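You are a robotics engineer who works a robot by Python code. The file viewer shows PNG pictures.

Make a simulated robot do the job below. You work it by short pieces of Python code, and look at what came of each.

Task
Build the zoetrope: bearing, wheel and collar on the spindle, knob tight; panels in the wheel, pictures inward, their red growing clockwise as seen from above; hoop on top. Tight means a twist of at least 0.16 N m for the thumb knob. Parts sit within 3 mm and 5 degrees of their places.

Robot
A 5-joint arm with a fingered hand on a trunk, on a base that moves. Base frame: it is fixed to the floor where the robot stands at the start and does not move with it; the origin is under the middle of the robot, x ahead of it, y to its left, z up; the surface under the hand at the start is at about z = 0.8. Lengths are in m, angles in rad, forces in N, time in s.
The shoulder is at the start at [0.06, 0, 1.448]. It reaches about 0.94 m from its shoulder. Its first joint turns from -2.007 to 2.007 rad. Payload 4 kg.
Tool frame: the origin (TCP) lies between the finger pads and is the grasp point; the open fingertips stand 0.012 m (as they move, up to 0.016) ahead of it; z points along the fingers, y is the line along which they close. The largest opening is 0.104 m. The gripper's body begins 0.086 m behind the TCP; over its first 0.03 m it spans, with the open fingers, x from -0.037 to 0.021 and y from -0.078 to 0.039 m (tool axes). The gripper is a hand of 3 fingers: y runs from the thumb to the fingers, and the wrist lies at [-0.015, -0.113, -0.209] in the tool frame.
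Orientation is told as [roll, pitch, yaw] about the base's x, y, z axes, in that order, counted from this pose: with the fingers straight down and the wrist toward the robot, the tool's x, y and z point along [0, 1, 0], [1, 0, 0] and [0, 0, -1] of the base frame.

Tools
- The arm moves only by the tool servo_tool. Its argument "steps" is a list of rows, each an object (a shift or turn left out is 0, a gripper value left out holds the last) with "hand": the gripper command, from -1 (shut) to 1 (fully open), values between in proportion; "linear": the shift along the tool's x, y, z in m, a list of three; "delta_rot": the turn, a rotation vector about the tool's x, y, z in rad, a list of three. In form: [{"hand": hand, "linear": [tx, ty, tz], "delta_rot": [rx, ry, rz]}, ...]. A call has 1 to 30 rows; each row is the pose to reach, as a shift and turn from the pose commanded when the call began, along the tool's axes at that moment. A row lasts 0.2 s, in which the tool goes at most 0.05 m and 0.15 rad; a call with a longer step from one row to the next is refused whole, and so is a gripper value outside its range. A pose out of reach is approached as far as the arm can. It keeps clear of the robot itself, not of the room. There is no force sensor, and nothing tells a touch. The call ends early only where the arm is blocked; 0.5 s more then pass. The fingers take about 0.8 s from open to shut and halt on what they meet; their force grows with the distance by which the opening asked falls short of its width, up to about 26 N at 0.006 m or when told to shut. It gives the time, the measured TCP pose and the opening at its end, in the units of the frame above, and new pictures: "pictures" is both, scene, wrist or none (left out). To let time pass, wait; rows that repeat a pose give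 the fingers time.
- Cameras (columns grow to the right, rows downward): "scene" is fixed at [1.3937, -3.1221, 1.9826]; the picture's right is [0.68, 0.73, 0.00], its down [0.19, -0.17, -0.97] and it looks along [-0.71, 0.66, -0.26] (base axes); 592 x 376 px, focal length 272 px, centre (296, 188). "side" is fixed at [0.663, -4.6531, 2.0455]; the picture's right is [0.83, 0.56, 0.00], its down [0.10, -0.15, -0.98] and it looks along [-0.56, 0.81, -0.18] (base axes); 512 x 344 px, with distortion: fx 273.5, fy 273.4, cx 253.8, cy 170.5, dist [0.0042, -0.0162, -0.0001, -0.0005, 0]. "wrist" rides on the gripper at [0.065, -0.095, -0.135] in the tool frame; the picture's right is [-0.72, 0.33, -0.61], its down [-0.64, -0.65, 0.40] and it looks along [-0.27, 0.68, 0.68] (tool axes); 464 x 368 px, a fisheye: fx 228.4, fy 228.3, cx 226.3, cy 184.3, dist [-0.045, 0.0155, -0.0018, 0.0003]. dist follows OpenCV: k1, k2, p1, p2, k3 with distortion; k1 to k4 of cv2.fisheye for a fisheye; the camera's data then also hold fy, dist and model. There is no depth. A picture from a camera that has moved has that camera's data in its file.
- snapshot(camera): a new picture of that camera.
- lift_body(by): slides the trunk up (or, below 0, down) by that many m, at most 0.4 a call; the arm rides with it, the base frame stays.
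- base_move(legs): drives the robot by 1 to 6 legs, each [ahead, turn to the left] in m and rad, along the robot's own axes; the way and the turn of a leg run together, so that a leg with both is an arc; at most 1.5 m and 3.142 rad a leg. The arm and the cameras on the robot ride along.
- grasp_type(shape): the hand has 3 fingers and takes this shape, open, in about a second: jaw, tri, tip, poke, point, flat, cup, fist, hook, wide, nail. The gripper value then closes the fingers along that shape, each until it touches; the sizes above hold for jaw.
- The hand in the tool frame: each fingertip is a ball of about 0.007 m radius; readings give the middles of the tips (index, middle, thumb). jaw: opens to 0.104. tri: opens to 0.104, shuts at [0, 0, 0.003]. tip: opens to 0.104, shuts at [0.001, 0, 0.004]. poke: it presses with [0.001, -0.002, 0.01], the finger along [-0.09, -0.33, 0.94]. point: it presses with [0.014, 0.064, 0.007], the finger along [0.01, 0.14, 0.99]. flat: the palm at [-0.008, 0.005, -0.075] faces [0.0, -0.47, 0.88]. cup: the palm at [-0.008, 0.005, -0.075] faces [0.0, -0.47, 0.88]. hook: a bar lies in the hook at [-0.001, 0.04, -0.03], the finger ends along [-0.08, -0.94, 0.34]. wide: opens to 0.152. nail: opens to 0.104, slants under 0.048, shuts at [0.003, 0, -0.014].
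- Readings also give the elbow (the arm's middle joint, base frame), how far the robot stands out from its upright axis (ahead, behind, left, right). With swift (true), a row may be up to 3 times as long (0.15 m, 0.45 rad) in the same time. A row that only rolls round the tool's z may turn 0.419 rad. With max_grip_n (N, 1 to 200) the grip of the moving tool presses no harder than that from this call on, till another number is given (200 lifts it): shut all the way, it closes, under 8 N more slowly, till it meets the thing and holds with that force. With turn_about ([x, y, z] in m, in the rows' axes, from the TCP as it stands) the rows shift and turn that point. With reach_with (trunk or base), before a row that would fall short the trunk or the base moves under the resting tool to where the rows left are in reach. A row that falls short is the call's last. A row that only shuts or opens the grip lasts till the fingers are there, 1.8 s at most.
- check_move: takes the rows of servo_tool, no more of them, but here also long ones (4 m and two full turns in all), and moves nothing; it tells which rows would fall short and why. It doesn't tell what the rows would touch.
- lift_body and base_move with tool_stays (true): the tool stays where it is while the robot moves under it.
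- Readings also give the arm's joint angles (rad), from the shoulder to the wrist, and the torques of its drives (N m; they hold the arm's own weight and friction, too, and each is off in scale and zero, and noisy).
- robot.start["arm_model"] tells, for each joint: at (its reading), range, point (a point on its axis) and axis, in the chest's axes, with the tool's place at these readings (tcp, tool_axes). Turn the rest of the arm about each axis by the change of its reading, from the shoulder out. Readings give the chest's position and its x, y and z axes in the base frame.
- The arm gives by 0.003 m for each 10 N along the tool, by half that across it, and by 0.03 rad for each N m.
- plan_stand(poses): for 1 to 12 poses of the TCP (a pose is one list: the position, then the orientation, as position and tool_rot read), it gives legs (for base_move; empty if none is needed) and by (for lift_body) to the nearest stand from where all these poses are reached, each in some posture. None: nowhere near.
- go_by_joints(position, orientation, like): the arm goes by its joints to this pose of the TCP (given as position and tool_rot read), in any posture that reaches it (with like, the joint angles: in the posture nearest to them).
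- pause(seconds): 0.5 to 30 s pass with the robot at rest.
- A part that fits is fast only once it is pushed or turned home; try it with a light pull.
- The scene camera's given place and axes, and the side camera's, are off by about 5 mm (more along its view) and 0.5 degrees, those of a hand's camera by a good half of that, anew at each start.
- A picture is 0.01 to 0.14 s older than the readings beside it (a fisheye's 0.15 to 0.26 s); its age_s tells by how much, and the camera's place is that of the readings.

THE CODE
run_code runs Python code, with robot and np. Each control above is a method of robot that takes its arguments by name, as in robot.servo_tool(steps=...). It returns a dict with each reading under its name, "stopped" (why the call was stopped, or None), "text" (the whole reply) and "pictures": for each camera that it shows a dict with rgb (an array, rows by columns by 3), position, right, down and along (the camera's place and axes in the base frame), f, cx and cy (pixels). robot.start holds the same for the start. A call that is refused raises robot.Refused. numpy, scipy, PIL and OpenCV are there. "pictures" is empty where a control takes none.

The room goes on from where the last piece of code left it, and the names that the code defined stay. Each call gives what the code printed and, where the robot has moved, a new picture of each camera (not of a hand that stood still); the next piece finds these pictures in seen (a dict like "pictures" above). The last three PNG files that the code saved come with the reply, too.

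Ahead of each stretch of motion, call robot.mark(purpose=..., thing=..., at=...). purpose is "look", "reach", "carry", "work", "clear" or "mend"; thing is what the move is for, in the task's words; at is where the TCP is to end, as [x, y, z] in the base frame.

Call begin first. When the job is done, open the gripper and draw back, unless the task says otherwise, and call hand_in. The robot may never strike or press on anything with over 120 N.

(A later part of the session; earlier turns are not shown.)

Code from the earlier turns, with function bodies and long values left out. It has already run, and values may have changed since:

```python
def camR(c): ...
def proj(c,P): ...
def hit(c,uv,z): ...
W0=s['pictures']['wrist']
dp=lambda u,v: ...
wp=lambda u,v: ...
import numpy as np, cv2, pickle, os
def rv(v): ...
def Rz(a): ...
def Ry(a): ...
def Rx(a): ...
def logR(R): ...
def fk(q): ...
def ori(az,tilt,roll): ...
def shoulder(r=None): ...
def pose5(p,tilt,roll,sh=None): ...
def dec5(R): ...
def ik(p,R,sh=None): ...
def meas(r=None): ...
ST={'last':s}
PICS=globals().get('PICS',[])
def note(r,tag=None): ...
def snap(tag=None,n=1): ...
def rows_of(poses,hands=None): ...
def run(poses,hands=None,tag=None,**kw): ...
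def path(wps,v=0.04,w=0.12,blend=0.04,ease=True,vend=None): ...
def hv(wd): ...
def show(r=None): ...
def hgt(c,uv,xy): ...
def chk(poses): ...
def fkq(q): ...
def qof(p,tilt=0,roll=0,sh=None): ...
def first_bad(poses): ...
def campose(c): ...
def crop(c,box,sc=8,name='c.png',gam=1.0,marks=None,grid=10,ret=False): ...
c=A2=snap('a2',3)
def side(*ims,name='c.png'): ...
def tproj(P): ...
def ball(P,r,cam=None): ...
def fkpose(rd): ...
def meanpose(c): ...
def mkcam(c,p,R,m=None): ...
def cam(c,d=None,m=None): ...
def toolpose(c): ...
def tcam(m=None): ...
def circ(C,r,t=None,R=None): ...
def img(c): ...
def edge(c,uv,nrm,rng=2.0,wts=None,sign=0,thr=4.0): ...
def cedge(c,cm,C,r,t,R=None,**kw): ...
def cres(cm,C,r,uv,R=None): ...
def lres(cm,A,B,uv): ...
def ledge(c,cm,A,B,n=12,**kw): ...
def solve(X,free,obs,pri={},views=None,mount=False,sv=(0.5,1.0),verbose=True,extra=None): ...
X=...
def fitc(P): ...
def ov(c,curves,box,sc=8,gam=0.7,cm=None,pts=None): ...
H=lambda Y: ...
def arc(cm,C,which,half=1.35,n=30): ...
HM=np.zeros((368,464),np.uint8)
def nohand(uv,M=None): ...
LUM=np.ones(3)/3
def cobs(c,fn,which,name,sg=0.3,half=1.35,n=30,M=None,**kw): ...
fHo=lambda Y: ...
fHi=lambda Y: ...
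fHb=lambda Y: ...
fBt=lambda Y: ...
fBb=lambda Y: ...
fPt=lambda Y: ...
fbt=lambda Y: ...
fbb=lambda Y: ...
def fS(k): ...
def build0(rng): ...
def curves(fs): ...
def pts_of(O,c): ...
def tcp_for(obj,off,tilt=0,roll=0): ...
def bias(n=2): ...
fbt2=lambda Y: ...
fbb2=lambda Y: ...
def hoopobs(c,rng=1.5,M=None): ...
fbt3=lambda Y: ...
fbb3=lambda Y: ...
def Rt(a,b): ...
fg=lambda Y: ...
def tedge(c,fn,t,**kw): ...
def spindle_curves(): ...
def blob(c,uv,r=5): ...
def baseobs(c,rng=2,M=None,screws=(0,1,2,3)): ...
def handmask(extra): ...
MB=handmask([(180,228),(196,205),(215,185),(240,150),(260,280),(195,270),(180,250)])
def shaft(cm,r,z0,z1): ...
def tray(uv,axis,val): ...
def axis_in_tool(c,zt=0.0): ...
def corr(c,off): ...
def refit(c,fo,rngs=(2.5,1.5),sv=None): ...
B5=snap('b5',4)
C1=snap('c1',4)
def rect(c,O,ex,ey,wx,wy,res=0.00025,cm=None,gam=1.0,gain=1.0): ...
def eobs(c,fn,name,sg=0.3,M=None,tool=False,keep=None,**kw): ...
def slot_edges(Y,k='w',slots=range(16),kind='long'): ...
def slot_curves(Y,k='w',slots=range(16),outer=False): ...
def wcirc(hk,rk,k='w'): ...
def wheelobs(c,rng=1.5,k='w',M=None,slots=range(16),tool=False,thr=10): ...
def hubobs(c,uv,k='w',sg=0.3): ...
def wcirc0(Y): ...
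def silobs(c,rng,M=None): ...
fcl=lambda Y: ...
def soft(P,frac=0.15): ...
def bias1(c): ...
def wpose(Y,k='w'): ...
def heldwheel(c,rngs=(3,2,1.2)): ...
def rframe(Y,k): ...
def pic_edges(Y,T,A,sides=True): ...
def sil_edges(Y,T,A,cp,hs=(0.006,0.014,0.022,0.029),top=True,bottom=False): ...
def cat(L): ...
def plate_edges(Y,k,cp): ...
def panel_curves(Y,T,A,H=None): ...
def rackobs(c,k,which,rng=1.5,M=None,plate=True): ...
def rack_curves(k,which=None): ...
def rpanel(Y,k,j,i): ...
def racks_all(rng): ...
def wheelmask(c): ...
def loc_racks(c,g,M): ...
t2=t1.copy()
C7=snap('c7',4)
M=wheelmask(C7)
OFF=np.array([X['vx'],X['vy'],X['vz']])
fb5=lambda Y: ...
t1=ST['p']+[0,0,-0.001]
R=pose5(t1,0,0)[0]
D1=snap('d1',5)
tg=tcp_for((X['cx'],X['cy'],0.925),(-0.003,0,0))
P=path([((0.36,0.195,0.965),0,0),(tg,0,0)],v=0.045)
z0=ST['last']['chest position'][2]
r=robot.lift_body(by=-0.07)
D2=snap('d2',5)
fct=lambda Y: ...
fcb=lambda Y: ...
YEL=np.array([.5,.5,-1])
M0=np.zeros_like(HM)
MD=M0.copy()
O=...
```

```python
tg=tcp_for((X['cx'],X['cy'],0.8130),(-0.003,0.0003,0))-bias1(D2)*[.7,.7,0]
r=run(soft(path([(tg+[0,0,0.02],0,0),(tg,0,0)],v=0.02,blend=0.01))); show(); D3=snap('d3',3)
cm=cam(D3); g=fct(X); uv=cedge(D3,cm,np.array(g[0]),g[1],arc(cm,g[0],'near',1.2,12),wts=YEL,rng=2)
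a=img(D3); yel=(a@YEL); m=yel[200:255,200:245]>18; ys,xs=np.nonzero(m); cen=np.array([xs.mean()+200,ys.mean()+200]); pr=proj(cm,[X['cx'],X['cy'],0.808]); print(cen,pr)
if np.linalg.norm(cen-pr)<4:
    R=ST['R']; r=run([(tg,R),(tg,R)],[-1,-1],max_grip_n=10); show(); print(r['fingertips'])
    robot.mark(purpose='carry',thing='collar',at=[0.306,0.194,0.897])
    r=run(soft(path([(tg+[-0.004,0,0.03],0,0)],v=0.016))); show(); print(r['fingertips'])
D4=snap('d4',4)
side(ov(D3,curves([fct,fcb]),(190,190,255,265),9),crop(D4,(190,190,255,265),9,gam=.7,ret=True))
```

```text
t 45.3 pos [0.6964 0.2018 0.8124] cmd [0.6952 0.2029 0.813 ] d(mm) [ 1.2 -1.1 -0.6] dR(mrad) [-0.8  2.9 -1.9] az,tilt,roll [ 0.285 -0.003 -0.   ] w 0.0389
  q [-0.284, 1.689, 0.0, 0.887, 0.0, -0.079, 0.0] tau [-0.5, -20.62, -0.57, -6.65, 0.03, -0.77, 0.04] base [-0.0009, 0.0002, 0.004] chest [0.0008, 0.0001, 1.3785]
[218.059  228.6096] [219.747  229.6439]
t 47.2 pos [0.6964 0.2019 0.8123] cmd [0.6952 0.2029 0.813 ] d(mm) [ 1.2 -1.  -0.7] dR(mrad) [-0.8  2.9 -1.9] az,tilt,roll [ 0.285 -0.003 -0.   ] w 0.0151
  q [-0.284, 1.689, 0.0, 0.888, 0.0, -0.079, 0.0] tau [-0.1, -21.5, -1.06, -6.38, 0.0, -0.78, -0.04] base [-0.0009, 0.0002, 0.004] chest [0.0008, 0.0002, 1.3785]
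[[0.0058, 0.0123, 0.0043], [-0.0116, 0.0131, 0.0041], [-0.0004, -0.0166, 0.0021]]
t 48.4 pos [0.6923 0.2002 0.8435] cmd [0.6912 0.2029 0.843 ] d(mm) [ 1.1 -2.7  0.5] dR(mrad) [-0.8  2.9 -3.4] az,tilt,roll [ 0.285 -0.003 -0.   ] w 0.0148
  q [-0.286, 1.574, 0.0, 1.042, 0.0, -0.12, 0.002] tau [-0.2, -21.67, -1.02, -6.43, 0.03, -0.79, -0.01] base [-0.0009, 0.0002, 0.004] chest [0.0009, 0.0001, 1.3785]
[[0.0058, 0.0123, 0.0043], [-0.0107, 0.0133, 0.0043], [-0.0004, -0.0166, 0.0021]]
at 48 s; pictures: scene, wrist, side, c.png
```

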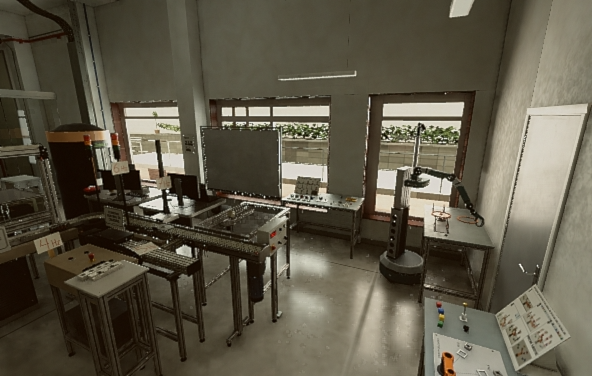

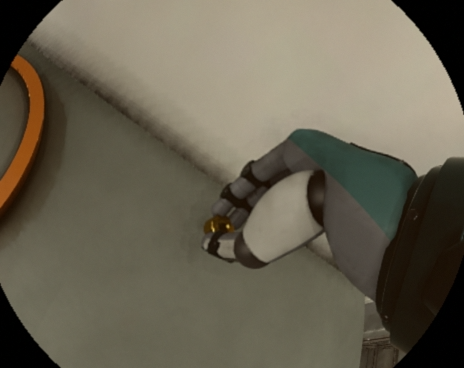

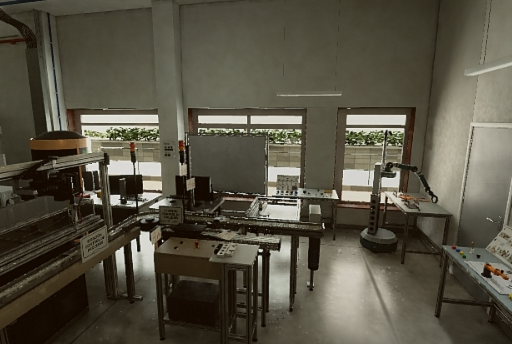

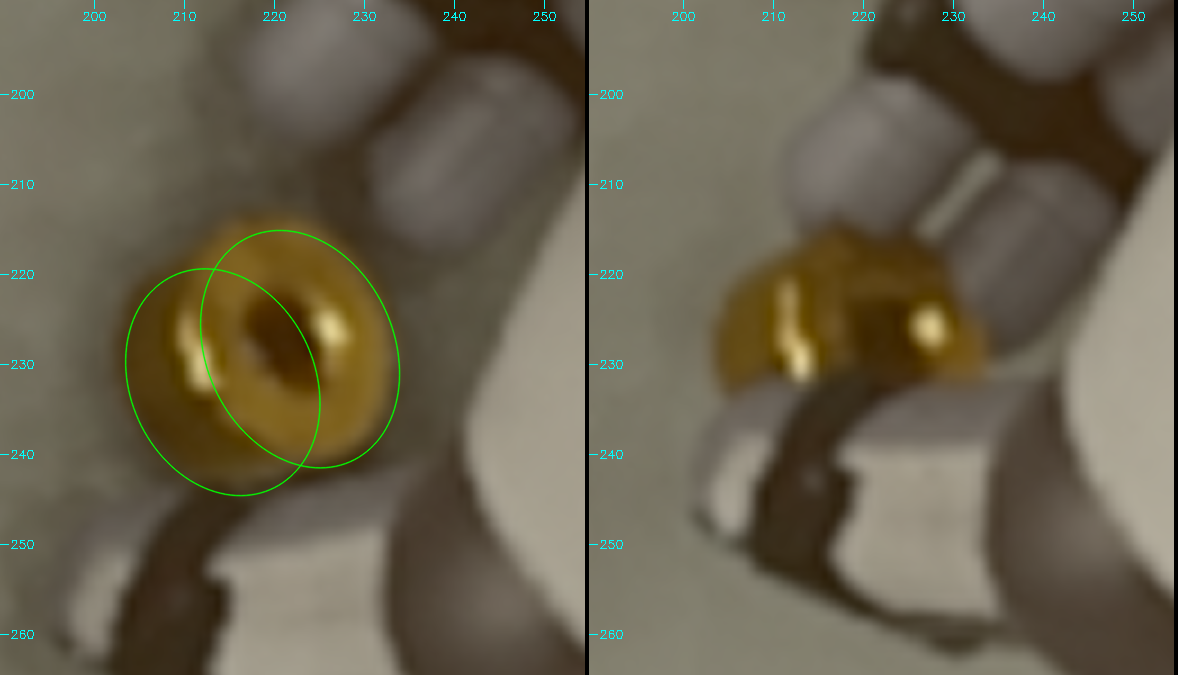

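```python
print(tray((222.6,227.4),2,0.0),tray((222.6,227.4),1,-0.0005))
OFF=np.array([-0.0027,-0.0002,0.012])
p,R=toolpose(C7); C,Rv=wpose(X,'v'); Rw=R@Rv
X.update(wx=X['sx'],wy=X['sy'],wz=0.8557,wa=np.arctan2(Rw[1,0],Rw[0,0]),wp=0.0,wq=0.0)
def worldmask(c,base=None):
    M=(MB if base is None else base).copy(); C,R=wpose(X); pts=np.vstack([proj(cam(c),circ(C+R[:,2]*h,0.111,R=R)) for h in(0,0.018)])
    cv2.fillConvexPoly(M,cv2.convexHull(pts.astype(np.int32)),1); return M
refit(D1,lambda c,g:loc_racks(c,g,worldmask(D1)),rngs=(2,1.2))
for g in (2.5,1.5,1.2): solve(X,'wx wy wz wa wp wq'.split(),wheelobs(D1,g,M=MB),verbose=2 if g==1.2 else 0)
tg=tcp_for((X['sx'],X['sy'],0.918),OFF)-np.array([0.0005,-0.0002,0])
P=soft(path([((0.64,0.2,0.94),0,0),((0.35,0.195,0.955),0,0),(tg+[0,0,0.008],0,0),(tg,0,0)],v=0.042,blend=[0.06,0.03,0.005])); print(len(P),first_bad(P))
r=run(P); show(); print(r['fingertips']); D5=snap('d5',5)
refit(D5,lambda c,g:loc_racks(c,g,worldmask(D5))+wheelobs(c,g,M=MB),rngs=(2,1.2))
print(axis_in_tool(D5,OFF[2]),corr(D5,OFF),toolpose(D5)[0])
side(ov(D5,shaft(cam(D5),0.003,0.897,0.91)+[np.array([[X['sx'],X['sy'],z] for z in np.linspace(0.88,0.935,3)])]+curves([wcirc('hh','Rh')]),(175,195,250,265),9),crop(D5,(175,195,250,265),9,gam=.8,ret=True))
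```

```text
[-0.0019 -0.0004  0.    ] [-0.0018 -0.0005 -0.0002]
cost 7.5 
d1/Lpic:0.17n24; d1/Lsil:0.18n44; d1/Lpl:0.10n8; d1/Rpic:0.19n24; d1/Rsil:0.14n44; d1/Rpl:0.24n8; d1/Ho:0.12n29; d1/Hi:0.07n27
d1 [-0.3 -0.  -0.6  0.5  0.7  0.9]; 
cost 4.3 wx=307.1(0.2) wy=192.5(0.2) wz=856.9(0.4) wa=978.5(2.2) wp=-1.0(4.8) wq=5.5(6.6)
d1/sl:0.28n97; d1/se:0.27n24

13 (None, None)
t 51.5 pos [0.3076 0.1943 0.9289] cmd [0.3064 0.1947 0.93  ] d(mm) [ 1.2 -0.4 -1.1] dR(mrad) [-0.7 -4.2 -4.1] az,tilt,roll [ 0.614  0.003 -0.005] w 0.0147
  q [-0.616, 1.187, 0.0, 2.428, 0.0, -1.121, -0.002] tau [-0.5, -14.22, -0.57, 1.21, 0.02, -0.74, 0.05] base [-0.0009, 0.0002, 0.004] chest [0.0007, 0.0002, 1.3785]
[[0.0058, 0.0123, 0.0043], [-0.0107, 0.0133, 0.0043], [-0.0004, -0.0166, 0.0021]]
cost 17.0 
d5/Lpic:0.14n24; d5/Lsil:0.16n39; d5/Lpl:0.33n8; d5/Rpic:0.17n24; d5/Rsil:0.13n44; d5/Rpl:0.22n8; d5/Ho:0.15n29; d5/Hi:0.12n28; d5/sl:0.32n97; d5/se:0.33n24
d5 [-0.6 -0.7  0.9 -0.2 -0.1  0.1]; 
[-0.0014 -0.0008  0.012 ] [-0.0013  0.0007  0.    ] [0.3082 0.1938 0.9302]
at 51 s; pictures: scene, wrist, side, c.png
```

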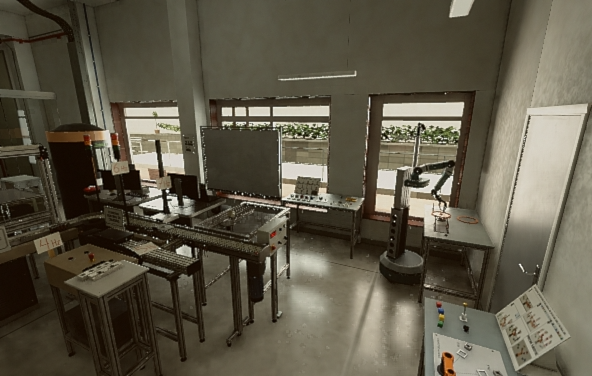

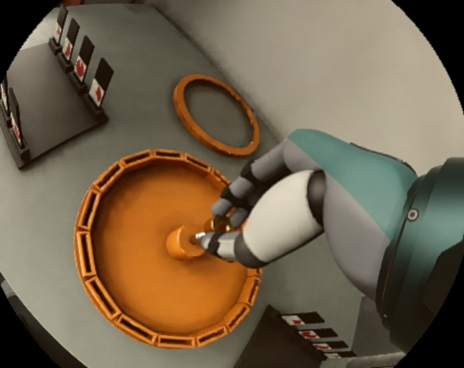

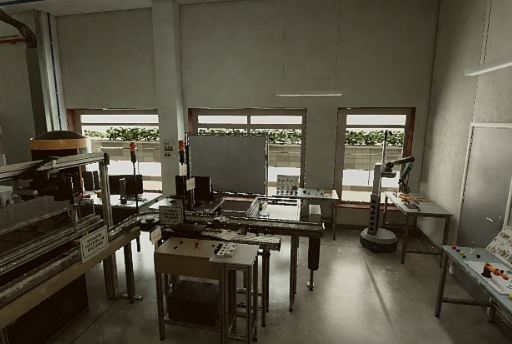

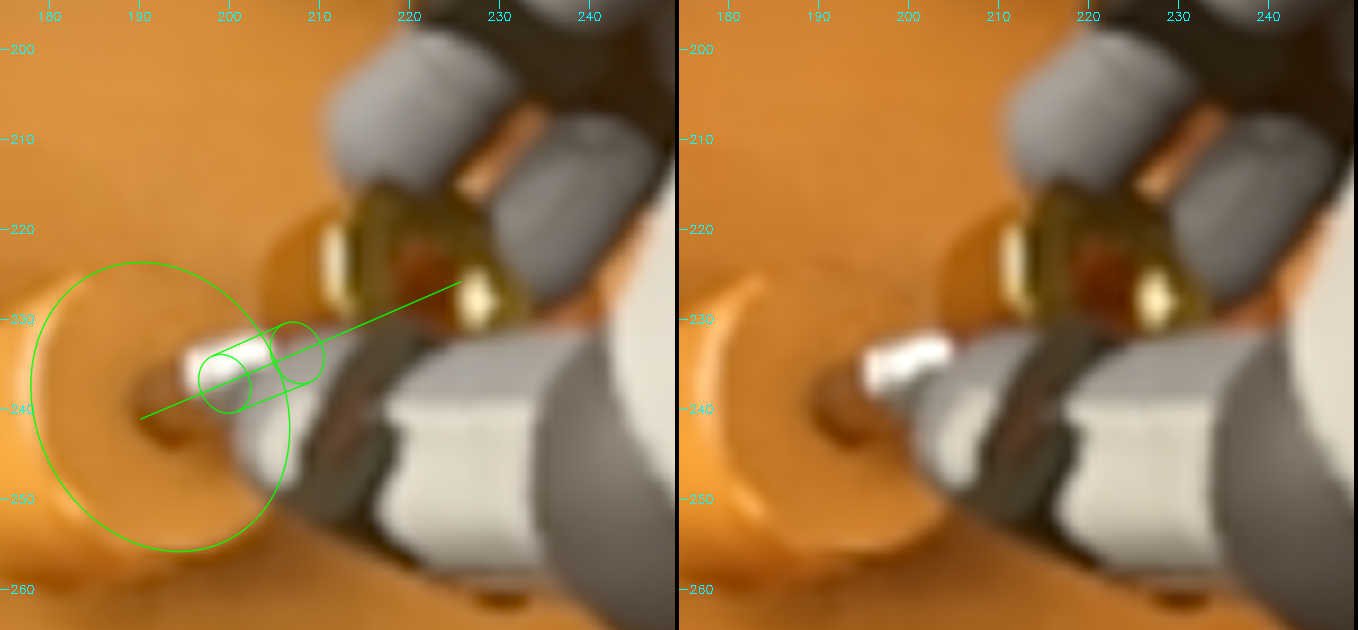

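```python
OFF=np.array([-0.0021,-0.0003,0.012]); e=corr(D5,OFF); print(e)
t1=ST['p']+e*.7+[0,0,-0.004]; t2=t1.copy(); t2[2]=0.9105
r=run(path([(t1,0,0),(t2,0,0)],v=0.004,blend=0.001,ease=False)); show(); print(r['fingertips']); D6=snap('d6',4)
refit(D6,lambda c,g:loc_racks(c,g,worldmask(D6))+wheelobs(c,g,M=MB),rngs=(2,1.2))
print(axis_in_tool(D6,OFF[2]),corr(D6,OFF),toolpose(D6)[0])
side(ov(D6,shaft(cam(D6),0.003,0.897,0.91),(185,195,250,260),9),crop(D6,(185,195,250,260),9,gam=.8,ret=True))
```

```text
[-0.0009  0.0003  0.    ]
t 53.0 pos [0.3086 0.1932 0.909 ] cmd [0.3058 0.1949 0.9105] d(mm) [ 2.8 -1.7 -1.5] dR(mrad) [-0.7 -4.2 -5.1] az,tilt,roll [ 0.614  0.003 -0.005] w 0.0145
  q [-0.616, 1.253, 0.0, 2.379, 0.0, -1.138, -0.002] tau [-0.43, -14.11, -0.51, 1.09, 0.01, -0.87, 0.06] base [-0.0009, 0.0002, 0.004] chest [0.0007, 0.0002, 1.3785]
[[0.0058, 0.0123, 0.0043], [-0.0107, 0.0133, 0.0043], [-0.0004, -0.0166, 0.0021]]
cost 16.5 
d6/Lpic:0.12n23; d6/Lsil:0.19n36; d6/Lpl:0.18n6; d6/Rpic:0.17n24; d6/Rsil:0.14n44; d6/Rpl:0.20n8; d6/Ho:0.15n30; d6/Hi:0.09n30; d6/sl:0.38n95; d6/se:0.36n24
d6 [-0.4 -0.   1.2 -0.   0.5  0.5]; 
[-0.0014 -0.0001  0.012 ] [-0.0003  0.0006  0.    ] [0.3076 0.1934 0.9111]
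at 53 s; pictures: scene, wrist, side, c.png
```

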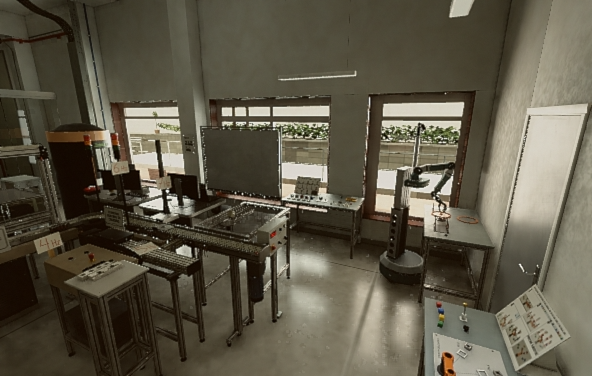

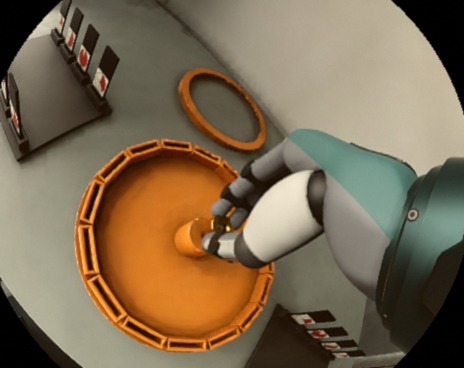

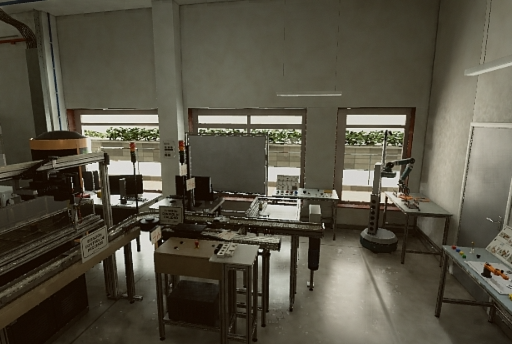

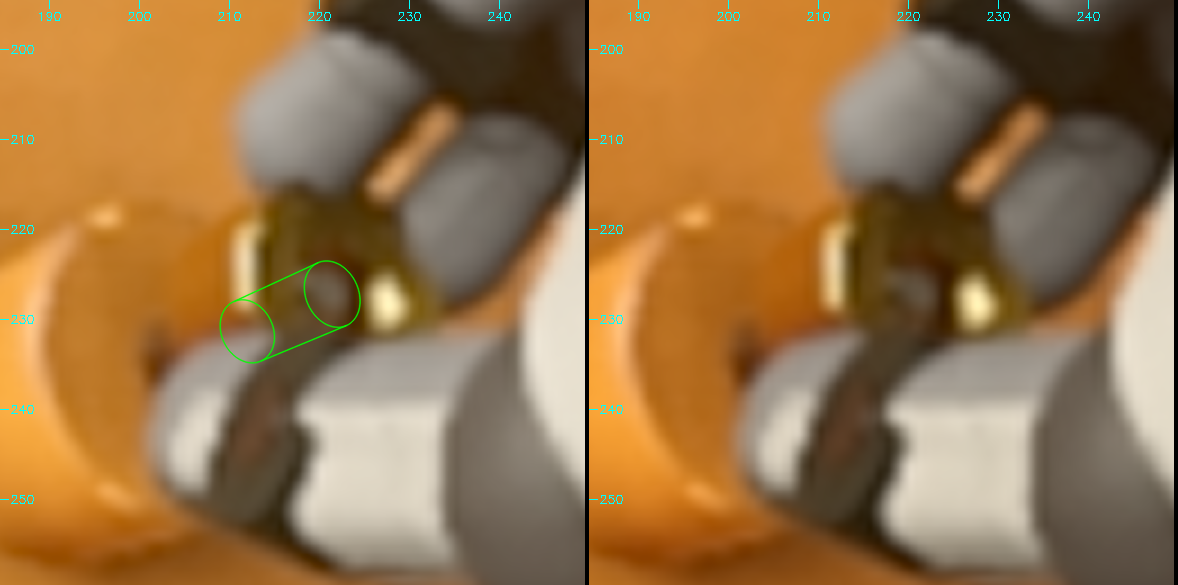

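```python
t1=ST['p']+[-0.0002,0.0003,-0.0125]
P=path([(t1,0,0)],v=0.004,ease=False); r=run(P); show(); D7=snap('d7',2)
r=run([P[-1]],[hv(0.04)]); show()
robot.mark(purpose='clear',thing='collar',at=[0.306,0.194,0.945])
r=run(soft(path([(t1+[0,0,0.047],0,0)],v=0.025))); show(); D8=snap('d8',6)
robot.mark(purpose='reach',thing='thumb knob',at=[0.52,-0.25,0.82])
P=soft(path([((0.36,0.13,0.965),0,0),((0.49,-0.22,0.955),0,0),((0.51,-0.25,0.89),0,0)],v=0.045,blend=[0.04,0.04])); print(first_bad(P))
r=run(P,list(np.linspace(hv(0.04),hv(0.06),len(P)))); show(); E1=snap('e1',6)
side(crop(D7,(185,195,250,260),7,gam=.8,ret=True),crop(D8,(165,205,230,270),9,gam=.8,ret=True),name='c1.png')
crop(E1,(130,200,240,300),9,'c2.png',gam=.55)
```

```text
t 54.0 pos [0.3059 0.1933 0.898 ] cmd [0.3056 0.1952 0.898 ] d(mm) [ 0.3 -1.9  0. ] dR(mrad) [ 0.9 -3.  -6.2] az,tilt,roll [ 0.617  0.003 -0.002] w 0.0144
  q [-0.618, 1.293, 0.0, 2.349, 0.0, -1.148, 0.0] tau [0.02, -13.64, -0.8, 1.34, -0.03, -0.71, -0.02] base [-0.0009, 0.0002, 0.004] chest [0.0007, 0.0003, 1.3785]
t 55.1 pos [0.306  0.1932 0.8979] cmd [0.3056 0.1952 0.898 ] d(mm) [ 0.4 -2.  -0.1] dR(mrad) [ 0.9 -3.  -6.2] az,tilt,roll [ 0.617  0.003 -0.002] w 0.0395
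  q [-0.618, 1.293, 0.0, 2.349, 0.0, -1.148, 0.0] tau [-0.28, -14.16, -0.43, 1.3, -0.01, -0.77, -0.06] base [-0.0009, 0.0002, 0.004] chest [0.0007, 0.0002, 1.3785]
t 56.3 pos [0.3058 0.1945 0.9456] cmd [0.3056 0.1952 0.945 ] d(mm) [ 0.2 -0.7  0.6] dR(mrad) [ 0.8  0.6 -3.2] az,tilt,roll [0.622 0.    0.002] w 0.0399
  q [-0.62, 1.136, 0.0, 2.466, 0.0, -1.11, 0.0] tau [-0.5, -13.42, -0.46, 0.93, 0.05, -0.66, 0.06] base [-0.0009, 0.0002, 0.004] chest [0.0008, 0.0003, 1.3785]
(None, None)
t 59.6 pos [ 0.5105 -0.2506  0.8893] cmd [ 0.51 -0.25  0.89] d(mm) [ 0.5 -0.6 -0.7] dR(mrad) [1.  1.7 1.6] az,tilt,roll [-0.536 -0.002 -0.   ] w 0.0588
  q [0.538, 1.253, 0.0, 1.799, 0.0, -0.555, 0.0] tau [0.08, -18.11, -0.64, -2.72, 0.0, -0.87, 0.03] base [-0.0009, 0.0002, 0.004] chest [0.0009, 0.0001, 1.3785]
at 60 s; pictures: scene, wrist, side, c1.png, c2.png
```

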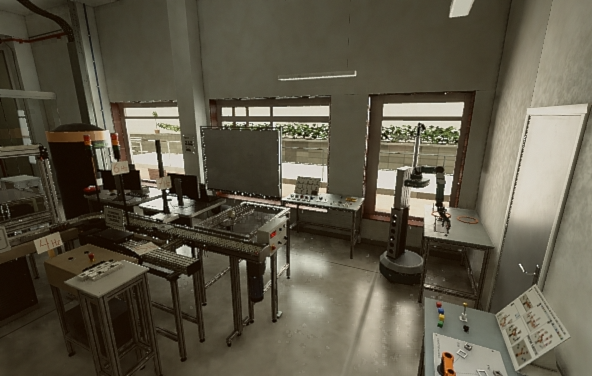

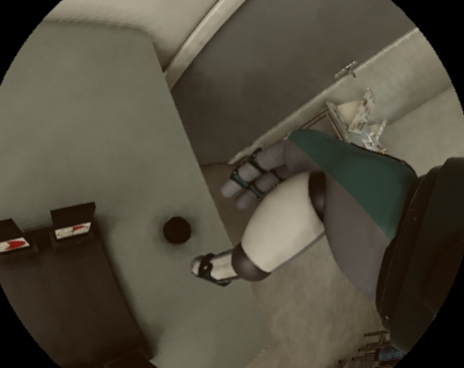

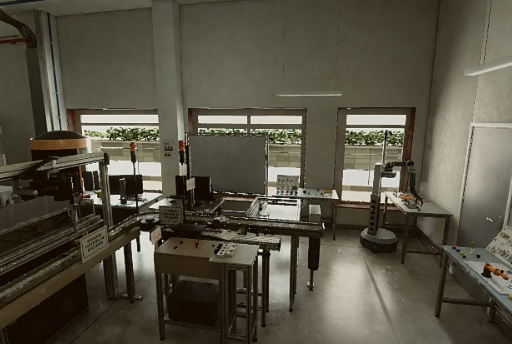

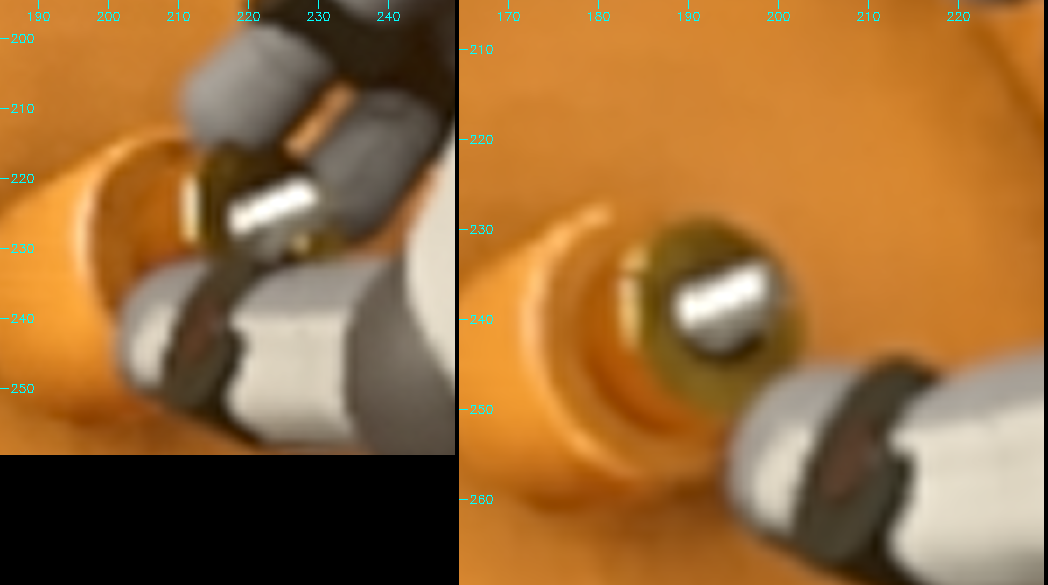

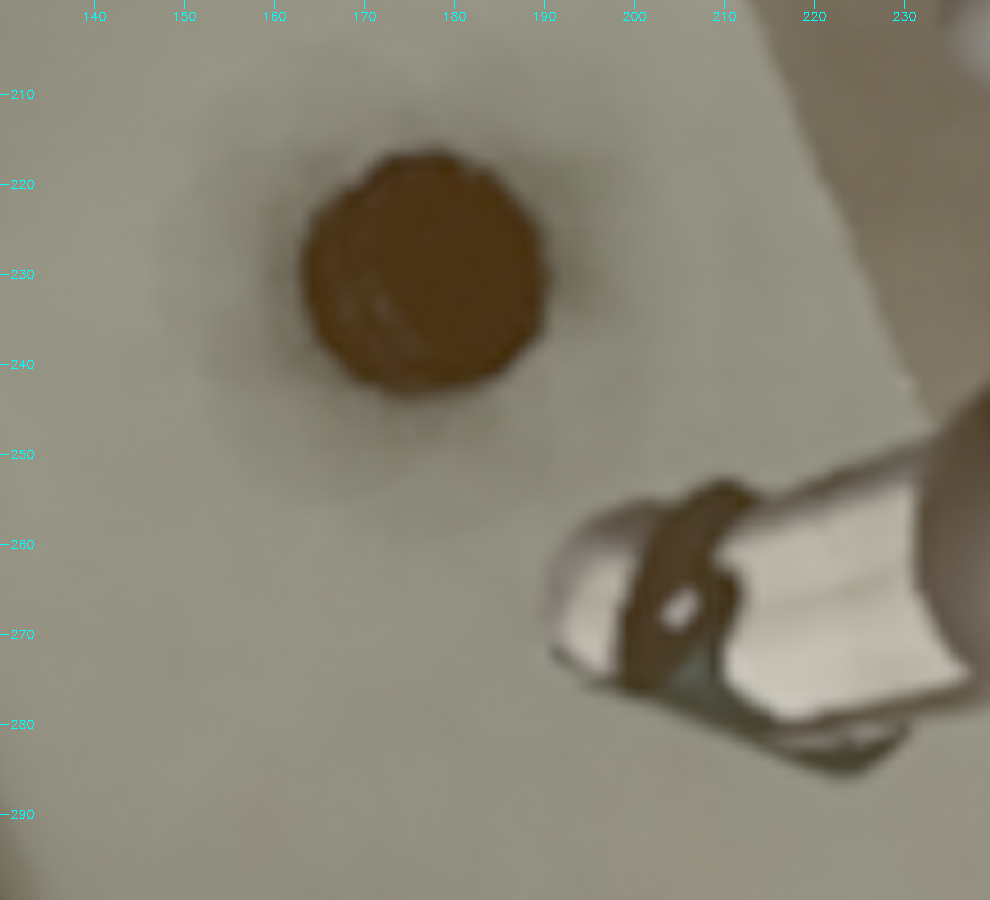

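```python
c=snap('e1',24); PICS.pop(); E1['rgbf']=(c['rgbf']*24+E1['rgbf']*6)/30
def stretch(c,lo,hi):
    d=dict(c); g=img(c).mean(2,keepdims=True); d['rgbf']=np.repeat(np.clip((g-lo)/(hi-lo),0,1)*255,3,2); return d
g=img(E1).mean(2)[222:238,170:186]; print(g.min(),g.max())
side(crop(stretch(E1,g.min()-2,g.min()+14),(156,210,196,250),15,ret=True),crop(E1,(156,210,196,250),15,ret=True))
print(hit(cam(E1),(177,230),0.81))
```

```text
14.422222 22.9
[ 0.5286 -0.2524  0.81  ]
at 60 s; pictures: c.png
```

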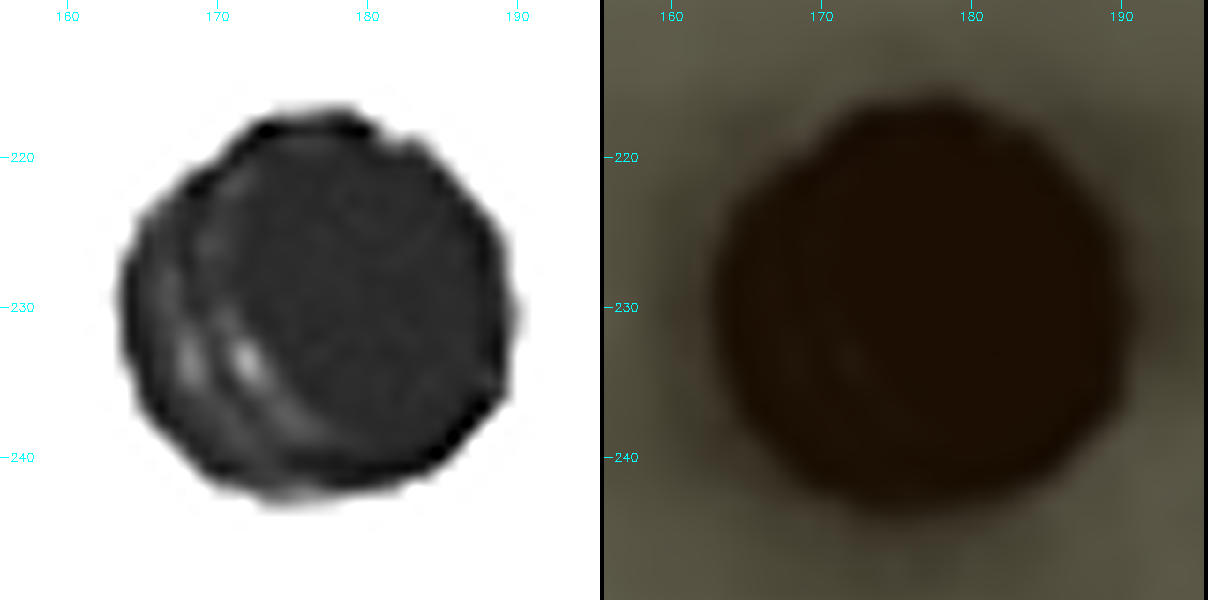

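```python
X.update(kx=0.527,ky=-0.251,kz=0.816,kR=0.013,kR0=0.013)
fkt=lambda Y:((Y['kx'],Y['ky'],Y['kz']),Y['kR']); fkb=lambda Y:((Y['kx'],Y['ky'],Y['zt']),Y['kR'])
def knobobs(c,g,M): return cobs(c,fkt,'far','kt',wts=LUM,sign=1,rng=g,M=M,half=1.5)+cobs(c,fkb,'near','kb',wts=LUM,sign=1,rng=g,M=M,half=1.5)
refit(E1,lambda c,g:rackobs(c,'R',[(1,0),(1,1)],g,M=HM),rngs=(2,1.2))
for g in (3,2,1.2): solve(X,'kx ky kz kR'.split(),knobobs(E1,g,M0),verbose=2 if g<2 else 0)
tg=tcp_for((X['kx'],X['ky'],0.838),(-0.003,0.0003,0))-bias1(E1)*[.5,.5,0]
P=soft(path([(tg,0,0)],v=0.025)); r=run(P,list(np.linspace(hv(0.058),hv(0.046),len(P)))); show(); E2=snap('e2',20)
refit(E2,lambda c,g:rackobs(c,'R',[(1,0),(1,1)],g,M=HM),rngs=(2,1.2))
g=img(E2).mean(2)[225:238,200:215]
side(crop(stretch(E2,g.min()-2,g.min()+20),(180,210,230,260),12,ret=True),ov(E2,curves([fkt,fkb]),(180,210,230,260),12))
```

```text
cost 7.8 
e1/Rpic:0.16n11; e1/Rsil:0.33n12
e1 [ 0.5 -1.3  0.1  0.2 -0.3 -0.3]; 
cost 2.1 kx=529.9(0.2) ky=-255.0(0.3) kz=812.6(1.0) kR=14.4(0.2)
e1/kt:0.19n30; e1/kb:0.13n30

t 61.1 pos [ 0.5292 -0.2539  0.8389] cmd [ 0.53   -0.2511  0.838 ] d(mm) [-0.8 -2.8  0.9] dR(mrad) [-6.3 -1.   2. ] az,tilt,roll [-0.525  0.004 -0.008] w 0.0445
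  q [0.522, 1.412, 0.0, 1.613, 0.0, -0.531, -0.005] tau [0.05, -18.82, -0.4, -2.96, 0.05, -0.81, 0.03] base [-0.0009, 0.0002, 0.004] chest [0.0008, 0.0, 1.3785]
cost 10.4 
e2/Rpic:0.46n6; e2/Rsil:0.28n5
e2 [ 1.1 -1.2 -0.2  0.4 -0.6 -0.4];
at 61 s; pictures: scene, wrist, side, c.png
```

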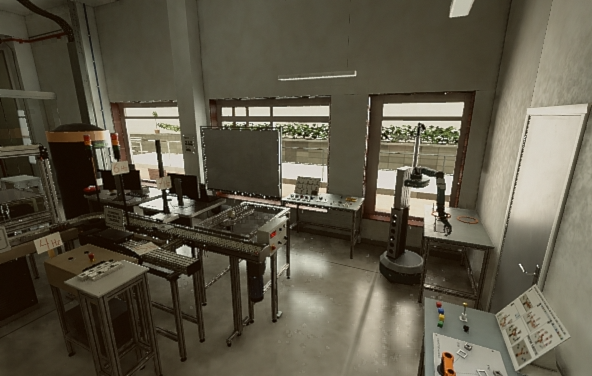

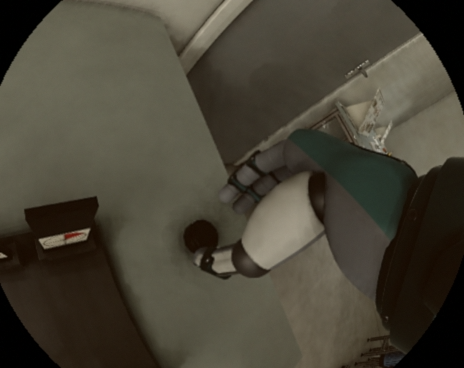

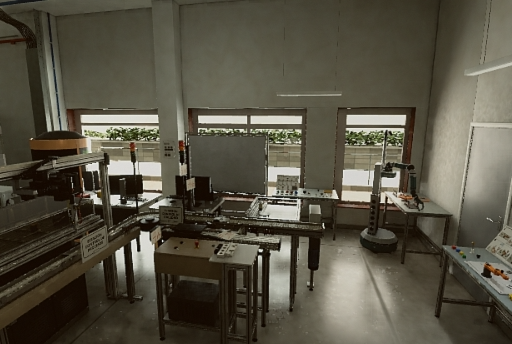

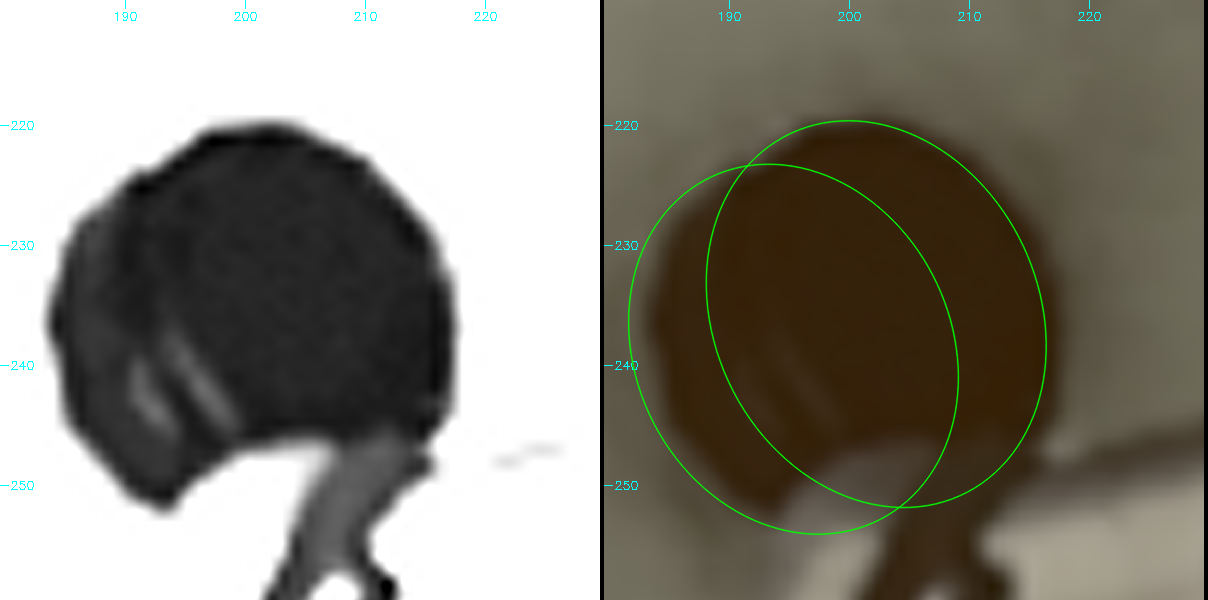

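```python
ME=M0.copy(); cv2.fillPoly(ME,[np.array([(192,256),(196,246),(215,243),(240,238),(240,280),(195,280)])],1)
X['kz0']=0.801; fkb=lambda Y:((Y['kx'],Y['ky'],Y['kz0']),Y['kR'])
for g in (2.5,1.2):
    O=knobobs(E1,g,M0)+knobobs(E2,g,ME)+rackobs(E1,'R',[(1,0),(1,1)],1.2,M=HM)+rackobs(E2,'R',[(1,0)],1.2,M=HM)
    solve(X,'kx ky kz kR kz0'.split(),O,views=[E1,E2],pri={'kz0':(0.801,0.002)},verbose=2 if g<2 else 0)
print(bias1(E2),bias1(E1))
tg=tcp_for((X['kx'],X['ky'],0.8128),(-0.003,0.0003,0))-bias1(E2)*[.7,.7,0]
r=run(soft(path([(tg+[0,0,0.014],0,0),(tg,0,0)],v=0.014,blend=0.006))); show(); E3=snap('e3',12)
g=img(E3).mean(2)[222:236,212:228]
side(crop(stretch(E3,g.min()-2,g.min()+20),(195,200,245,255),11,ret=True),ov(E3,curves([fkt,fkb]),(195,200,245,255),11))
p,R=toolpose(E3); print(R.T@(np.array([X['kx'],X['ky'],X['kz0']])-p))
```

```text
cost 27.0 kx=529.2(0.5) ky=-254.3(0.9) kz=815.2(1.6) kR=14.3(0.2) kz0=803.4(1.7)
e1/kt:0.19n30; e1/kb:0.14n30; e2/kt:0.17n22; e2/kb:0.23n22; e1/Rpic:0.16n11; e1/Rsil:0.28n12; e2/Rpic:0.46n6; e2/Rsil:0.49n5
e1 [ 0.5 -1.5  0.6 -0.2 -0.5 -0.1]; e2 [ 1.  -0.9 -0.7  0.8 -0.3 -0.5]; 
[ 0.0013 -0.0035  0.0009] [ 0.0022 -0.0024  0.0002]
t 62.3 pos [ 0.5307 -0.2503  0.8126] cmd [ 0.5295 -0.2491  0.8128] d(mm) [ 1.2 -1.2 -0.2] dR(mrad) [-1.5 -2.6  0.8] az,tilt,roll [-0.516  0.003 -0.   ] w 0.0454
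  q [0.518, 1.487, 0.0, 1.541, 0.0, -0.536, -0.002] tau [0.09, -18.47, -0.49, -3.47, 0.03, -0.83, -0.01] base [-0.0009, 0.0002, 0.004] chest [0.0007, 0.0, 1.3785]
[-0.0041  0.0005  0.0097]
at 62 s; pictures: scene, wrist, side, c.png
```

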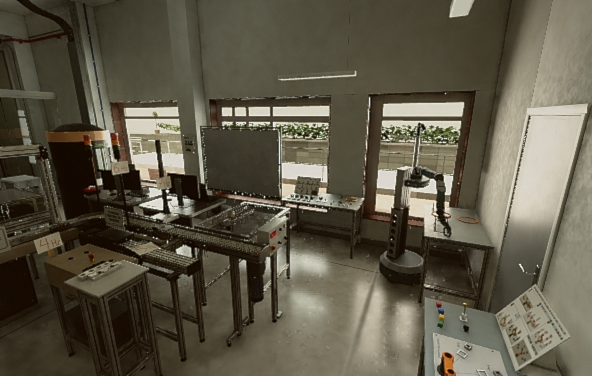

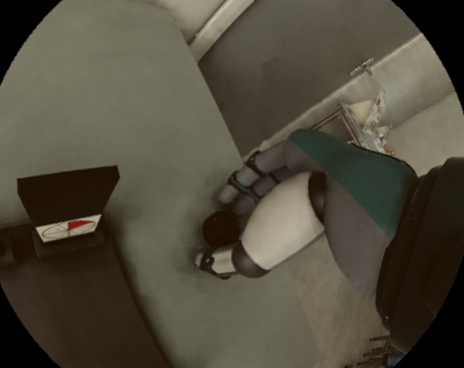

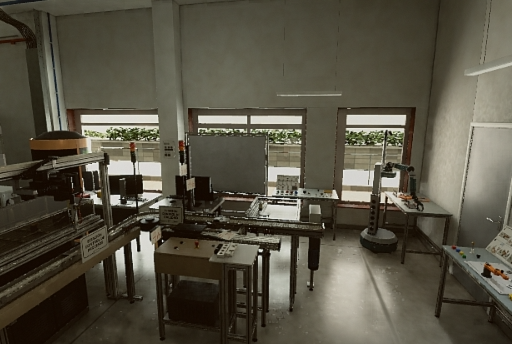

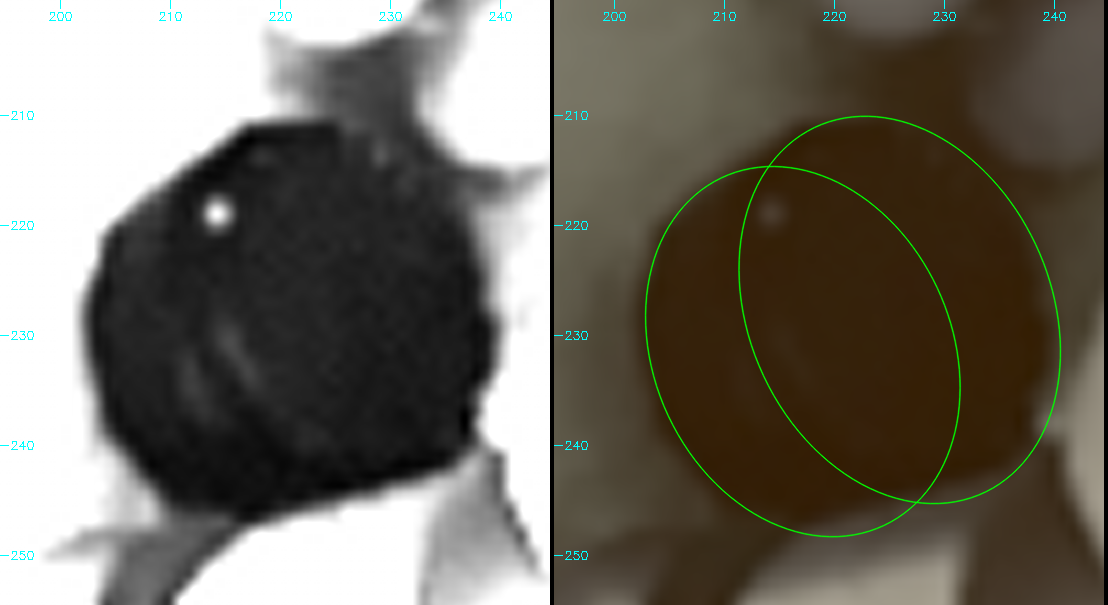

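```python
tg=ST['p'].copy(); R=ST['R']
r=run([(tg,R),(tg,R)],[-1,-1],max_grip_n=10); show(); print(r['fingertips'])
robot.mark(purpose='carry',thing='thumb knob',at=[0.306,0.194,0.918])
r=run(soft(path([(tg+[0,0,0.03],0,0)],v=0.018))); show(); print(r['fingertips']); E4=snap('e4',8)
if 0.018<r['grip_width']<0.03:
    OFF=np.array([-0.0028,-0.0003,0.012]); tg2=tcp_for((X['sx'],X['sy'],0.920),OFF)-np.array([0.0008,-0.0005,0])
    P=soft(path([(tg*[1,1,0]+[-0.01,0,0.96],0,0),((0.34,0.15,0.96),0,0),(tg2+[0,0,0.008],0,0),(tg2,0,0)],v=0.042,blend=[0.04,0.03,0.005])); print(len(P),first_bad(P))
    r=run(P); show(); print(r['fingertips']); E5=snap('e5',10)
    refit(E5,lambda c,g:loc_racks(c,g,worldmask(E5))+wheelobs(c,g,M=MB),rngs=(2,1.2))
    print(axis_in_tool(E5,OFF[2]),corr(E5,OFF),toolpose(E5)[0])
    side(crop(E4,(190,195,250,260),10,gam=.45,ret=True),crop(E5,(190,195,250,260),10,gam=.6,ret=True))
```

```text
t 64.1 pos [ 0.5308 -0.2504  0.8126] cmd [ 0.5295 -0.2491  0.8128] d(mm) [ 1.3 -1.3 -0.2] dR(mrad) [-1.5 -2.6  0.8] az,tilt,roll [-0.516  0.003 -0.   ] w 0.0221
  q [0.518, 1.487, 0.0, 1.541, 0.0, -0.536, -0.002] tau [-0.14, -18.84, -0.64, -3.6, -0.07, -0.8, 0.03] base [-0.0009, 0.0002, 0.004] chest [0.0008, 0.0, 1.3785]
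[[0.0062, 0.0172, 0.0037], [-0.0114, 0.0167, 0.004], [0.0013, -0.0218, 0.0031]]
t 65.1 pos [ 0.5301 -0.2503  0.8428] cmd [ 0.5295 -0.2491  0.8428] d(mm) [ 0.6 -1.2  0. ] dR(mrad) [-1.5 -2.6  0.8] az,tilt,roll [-0.516  0.003 -0.   ] w 0.0213
  q [0.518, 1.401, 0.0, 1.625, 0.0, -0.534, -0.002] tau [0.12, -18.31, -0.46, -3.67, 0.04, -0.72, -0.03] base [-0.0009, 0.0002, 0.004] chest [0.0007, 0.0001, 1.3785]
[[0.006, 0.0157, 0.0039], [-0.0114, 0.0167, 0.004], [-0.0002, -0.0208, 0.0029]]
17 (None, None)
t 69.0 pos [0.3067 0.1937 0.9308] cmd [0.3062 0.1951 0.932 ] d(mm) [ 0.5 -1.4 -1.2] dR(mrad) [-6.2  1.7  0.7] az,tilt,roll [ 0.619 -0.005 -0.007] w 0.0203
  q [-0.618, 1.182, 0.0, 2.433, 0.0, -1.115, -0.009] tau [-0.4, -14.27, -0.9, 1.12, 0.01, -0.81, 0.07] base [-0.0009, 0.0002, 0.004] chest [0.0008, 0.0004, 1.3785]
[[0.006, 0.0157, 0.0039], [-0.0114, 0.0167, 0.004], [0.0007, -0.0212, 0.003]]
cost 14.3 
e5/Lpic:0.12n24; e5/Lsil:0.21n40; e5/Lpl:0.19n7; e5/Rpic:0.19n24; e5/Rsil:0.14n44; e5/Rpl:0.24n8; e5/Ho:0.17n29; e5/Hi:0.07n28; e5/sl:0.26n96; e5/se:0.29n24
e5 [ 0.4 -0.8  0.7 -0.3 -0.8  0.3]; 
[-0.0015  0.0009  0.012 ] [0.0002 0.0018 0.    ] [0.3067 0.1929 0.9315]
at 69 s; pictures: scene, wrist, side, c.png
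```

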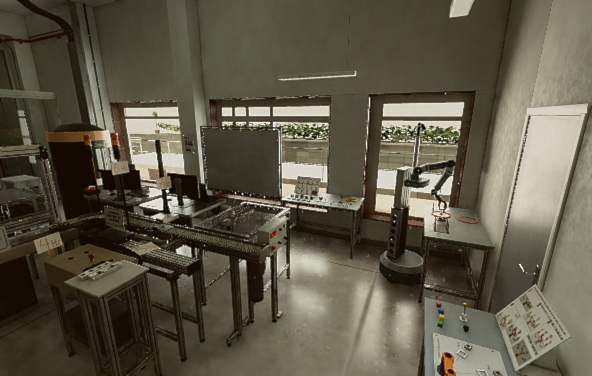

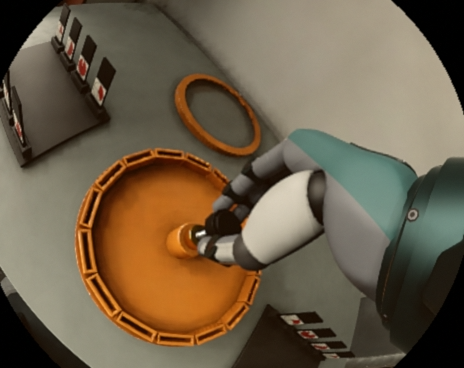

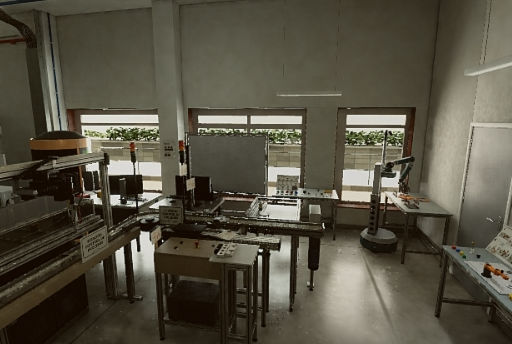

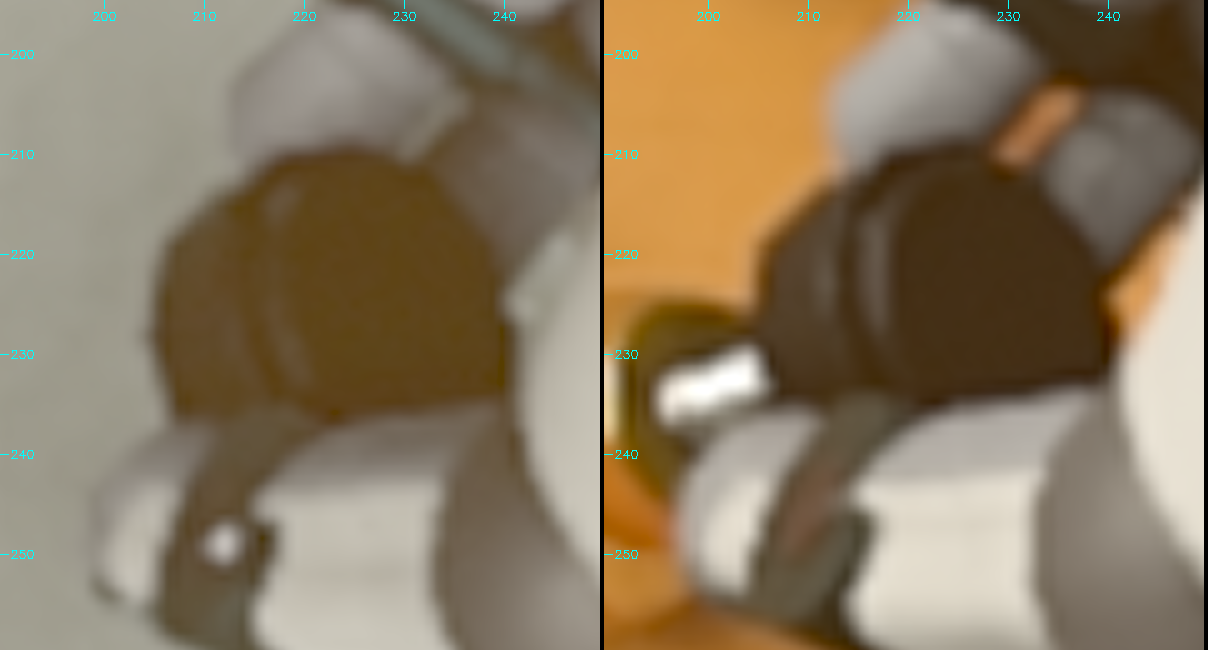

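```python
X.update(gx=-0.003,gy=-0.0003,gz=-0.002,gH=0.012,gR=0.014,ga=0.0,gb=0.0)
fgt=lambda Y:(np.array([Y['gx'],Y['gy'],Y['gz']]),Y['gR'],Rt(Y['ga'],Y['gb']))
fgb=lambda Y:(np.array([Y['gx'],Y['gy'],Y['gz']])+Rt(Y['ga'],Y['gb'])[:,2]*Y['gH'],Y['gR'],Rt(Y['ga'],Y['gb']))
MK=M0.copy(); cv2.fillPoly(MK,[np.array([(190,233),(241,230),(260,230),(260,280),(190,280)])],1)
def heldknob(c,free='gx gy gz gH gR',M=MK):
    for g in (2.5,1.2):
        a0=np.arctan2(0.095,-0.065)
        u1=nohand(tedge(c,fgt,a0+np.linspace(-1.5,1.5,30),wts=LUM,sign=1,rng=g,thr=8),M); u2=nohand(tedge(c,fgb,a0+np.pi+np.linspace(-1.5,1.5,30),wts=LUM,sign=1,rng=g,thr=8),M)
        O=[(None,'c',fgt,u1,0.3,'t'),(None,'c',fgb,u2,0.3,'b')]
        solve(X,free.split(),O,pri={'gy':(-0.0002,0.0005),'gR':(0.0142,0.0003),'gH':(0.012,0.001)},verbose=2 if g<2 else 0)
    return [u1,u2]
ims=[]
for c in (E4,E5):
    u=heldknob(c); ims.append(ov(c,curves([fgt,fgb]),(195,200,250,255),10,gam=.5,cm=tcam(),pts=u))
side(*ims)
```

```text
cost 6.1 gx=-2.8(0.4) gy=-0.1(0.5) gz=-5.2(0.7) gH=11.0(0.5) gR=14.1(0.2)
-/t:0.37n11; -/b:0.15n13

cost 8.9 gx=-2.4(0.4) gy=-0.1(0.5) gz=-5.2(0.7) gH=10.6(0.5) gR=14.1(0.2)
-/t:0.44n18; -/b:0.24n12
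at 69 s; pictures: c.png
```

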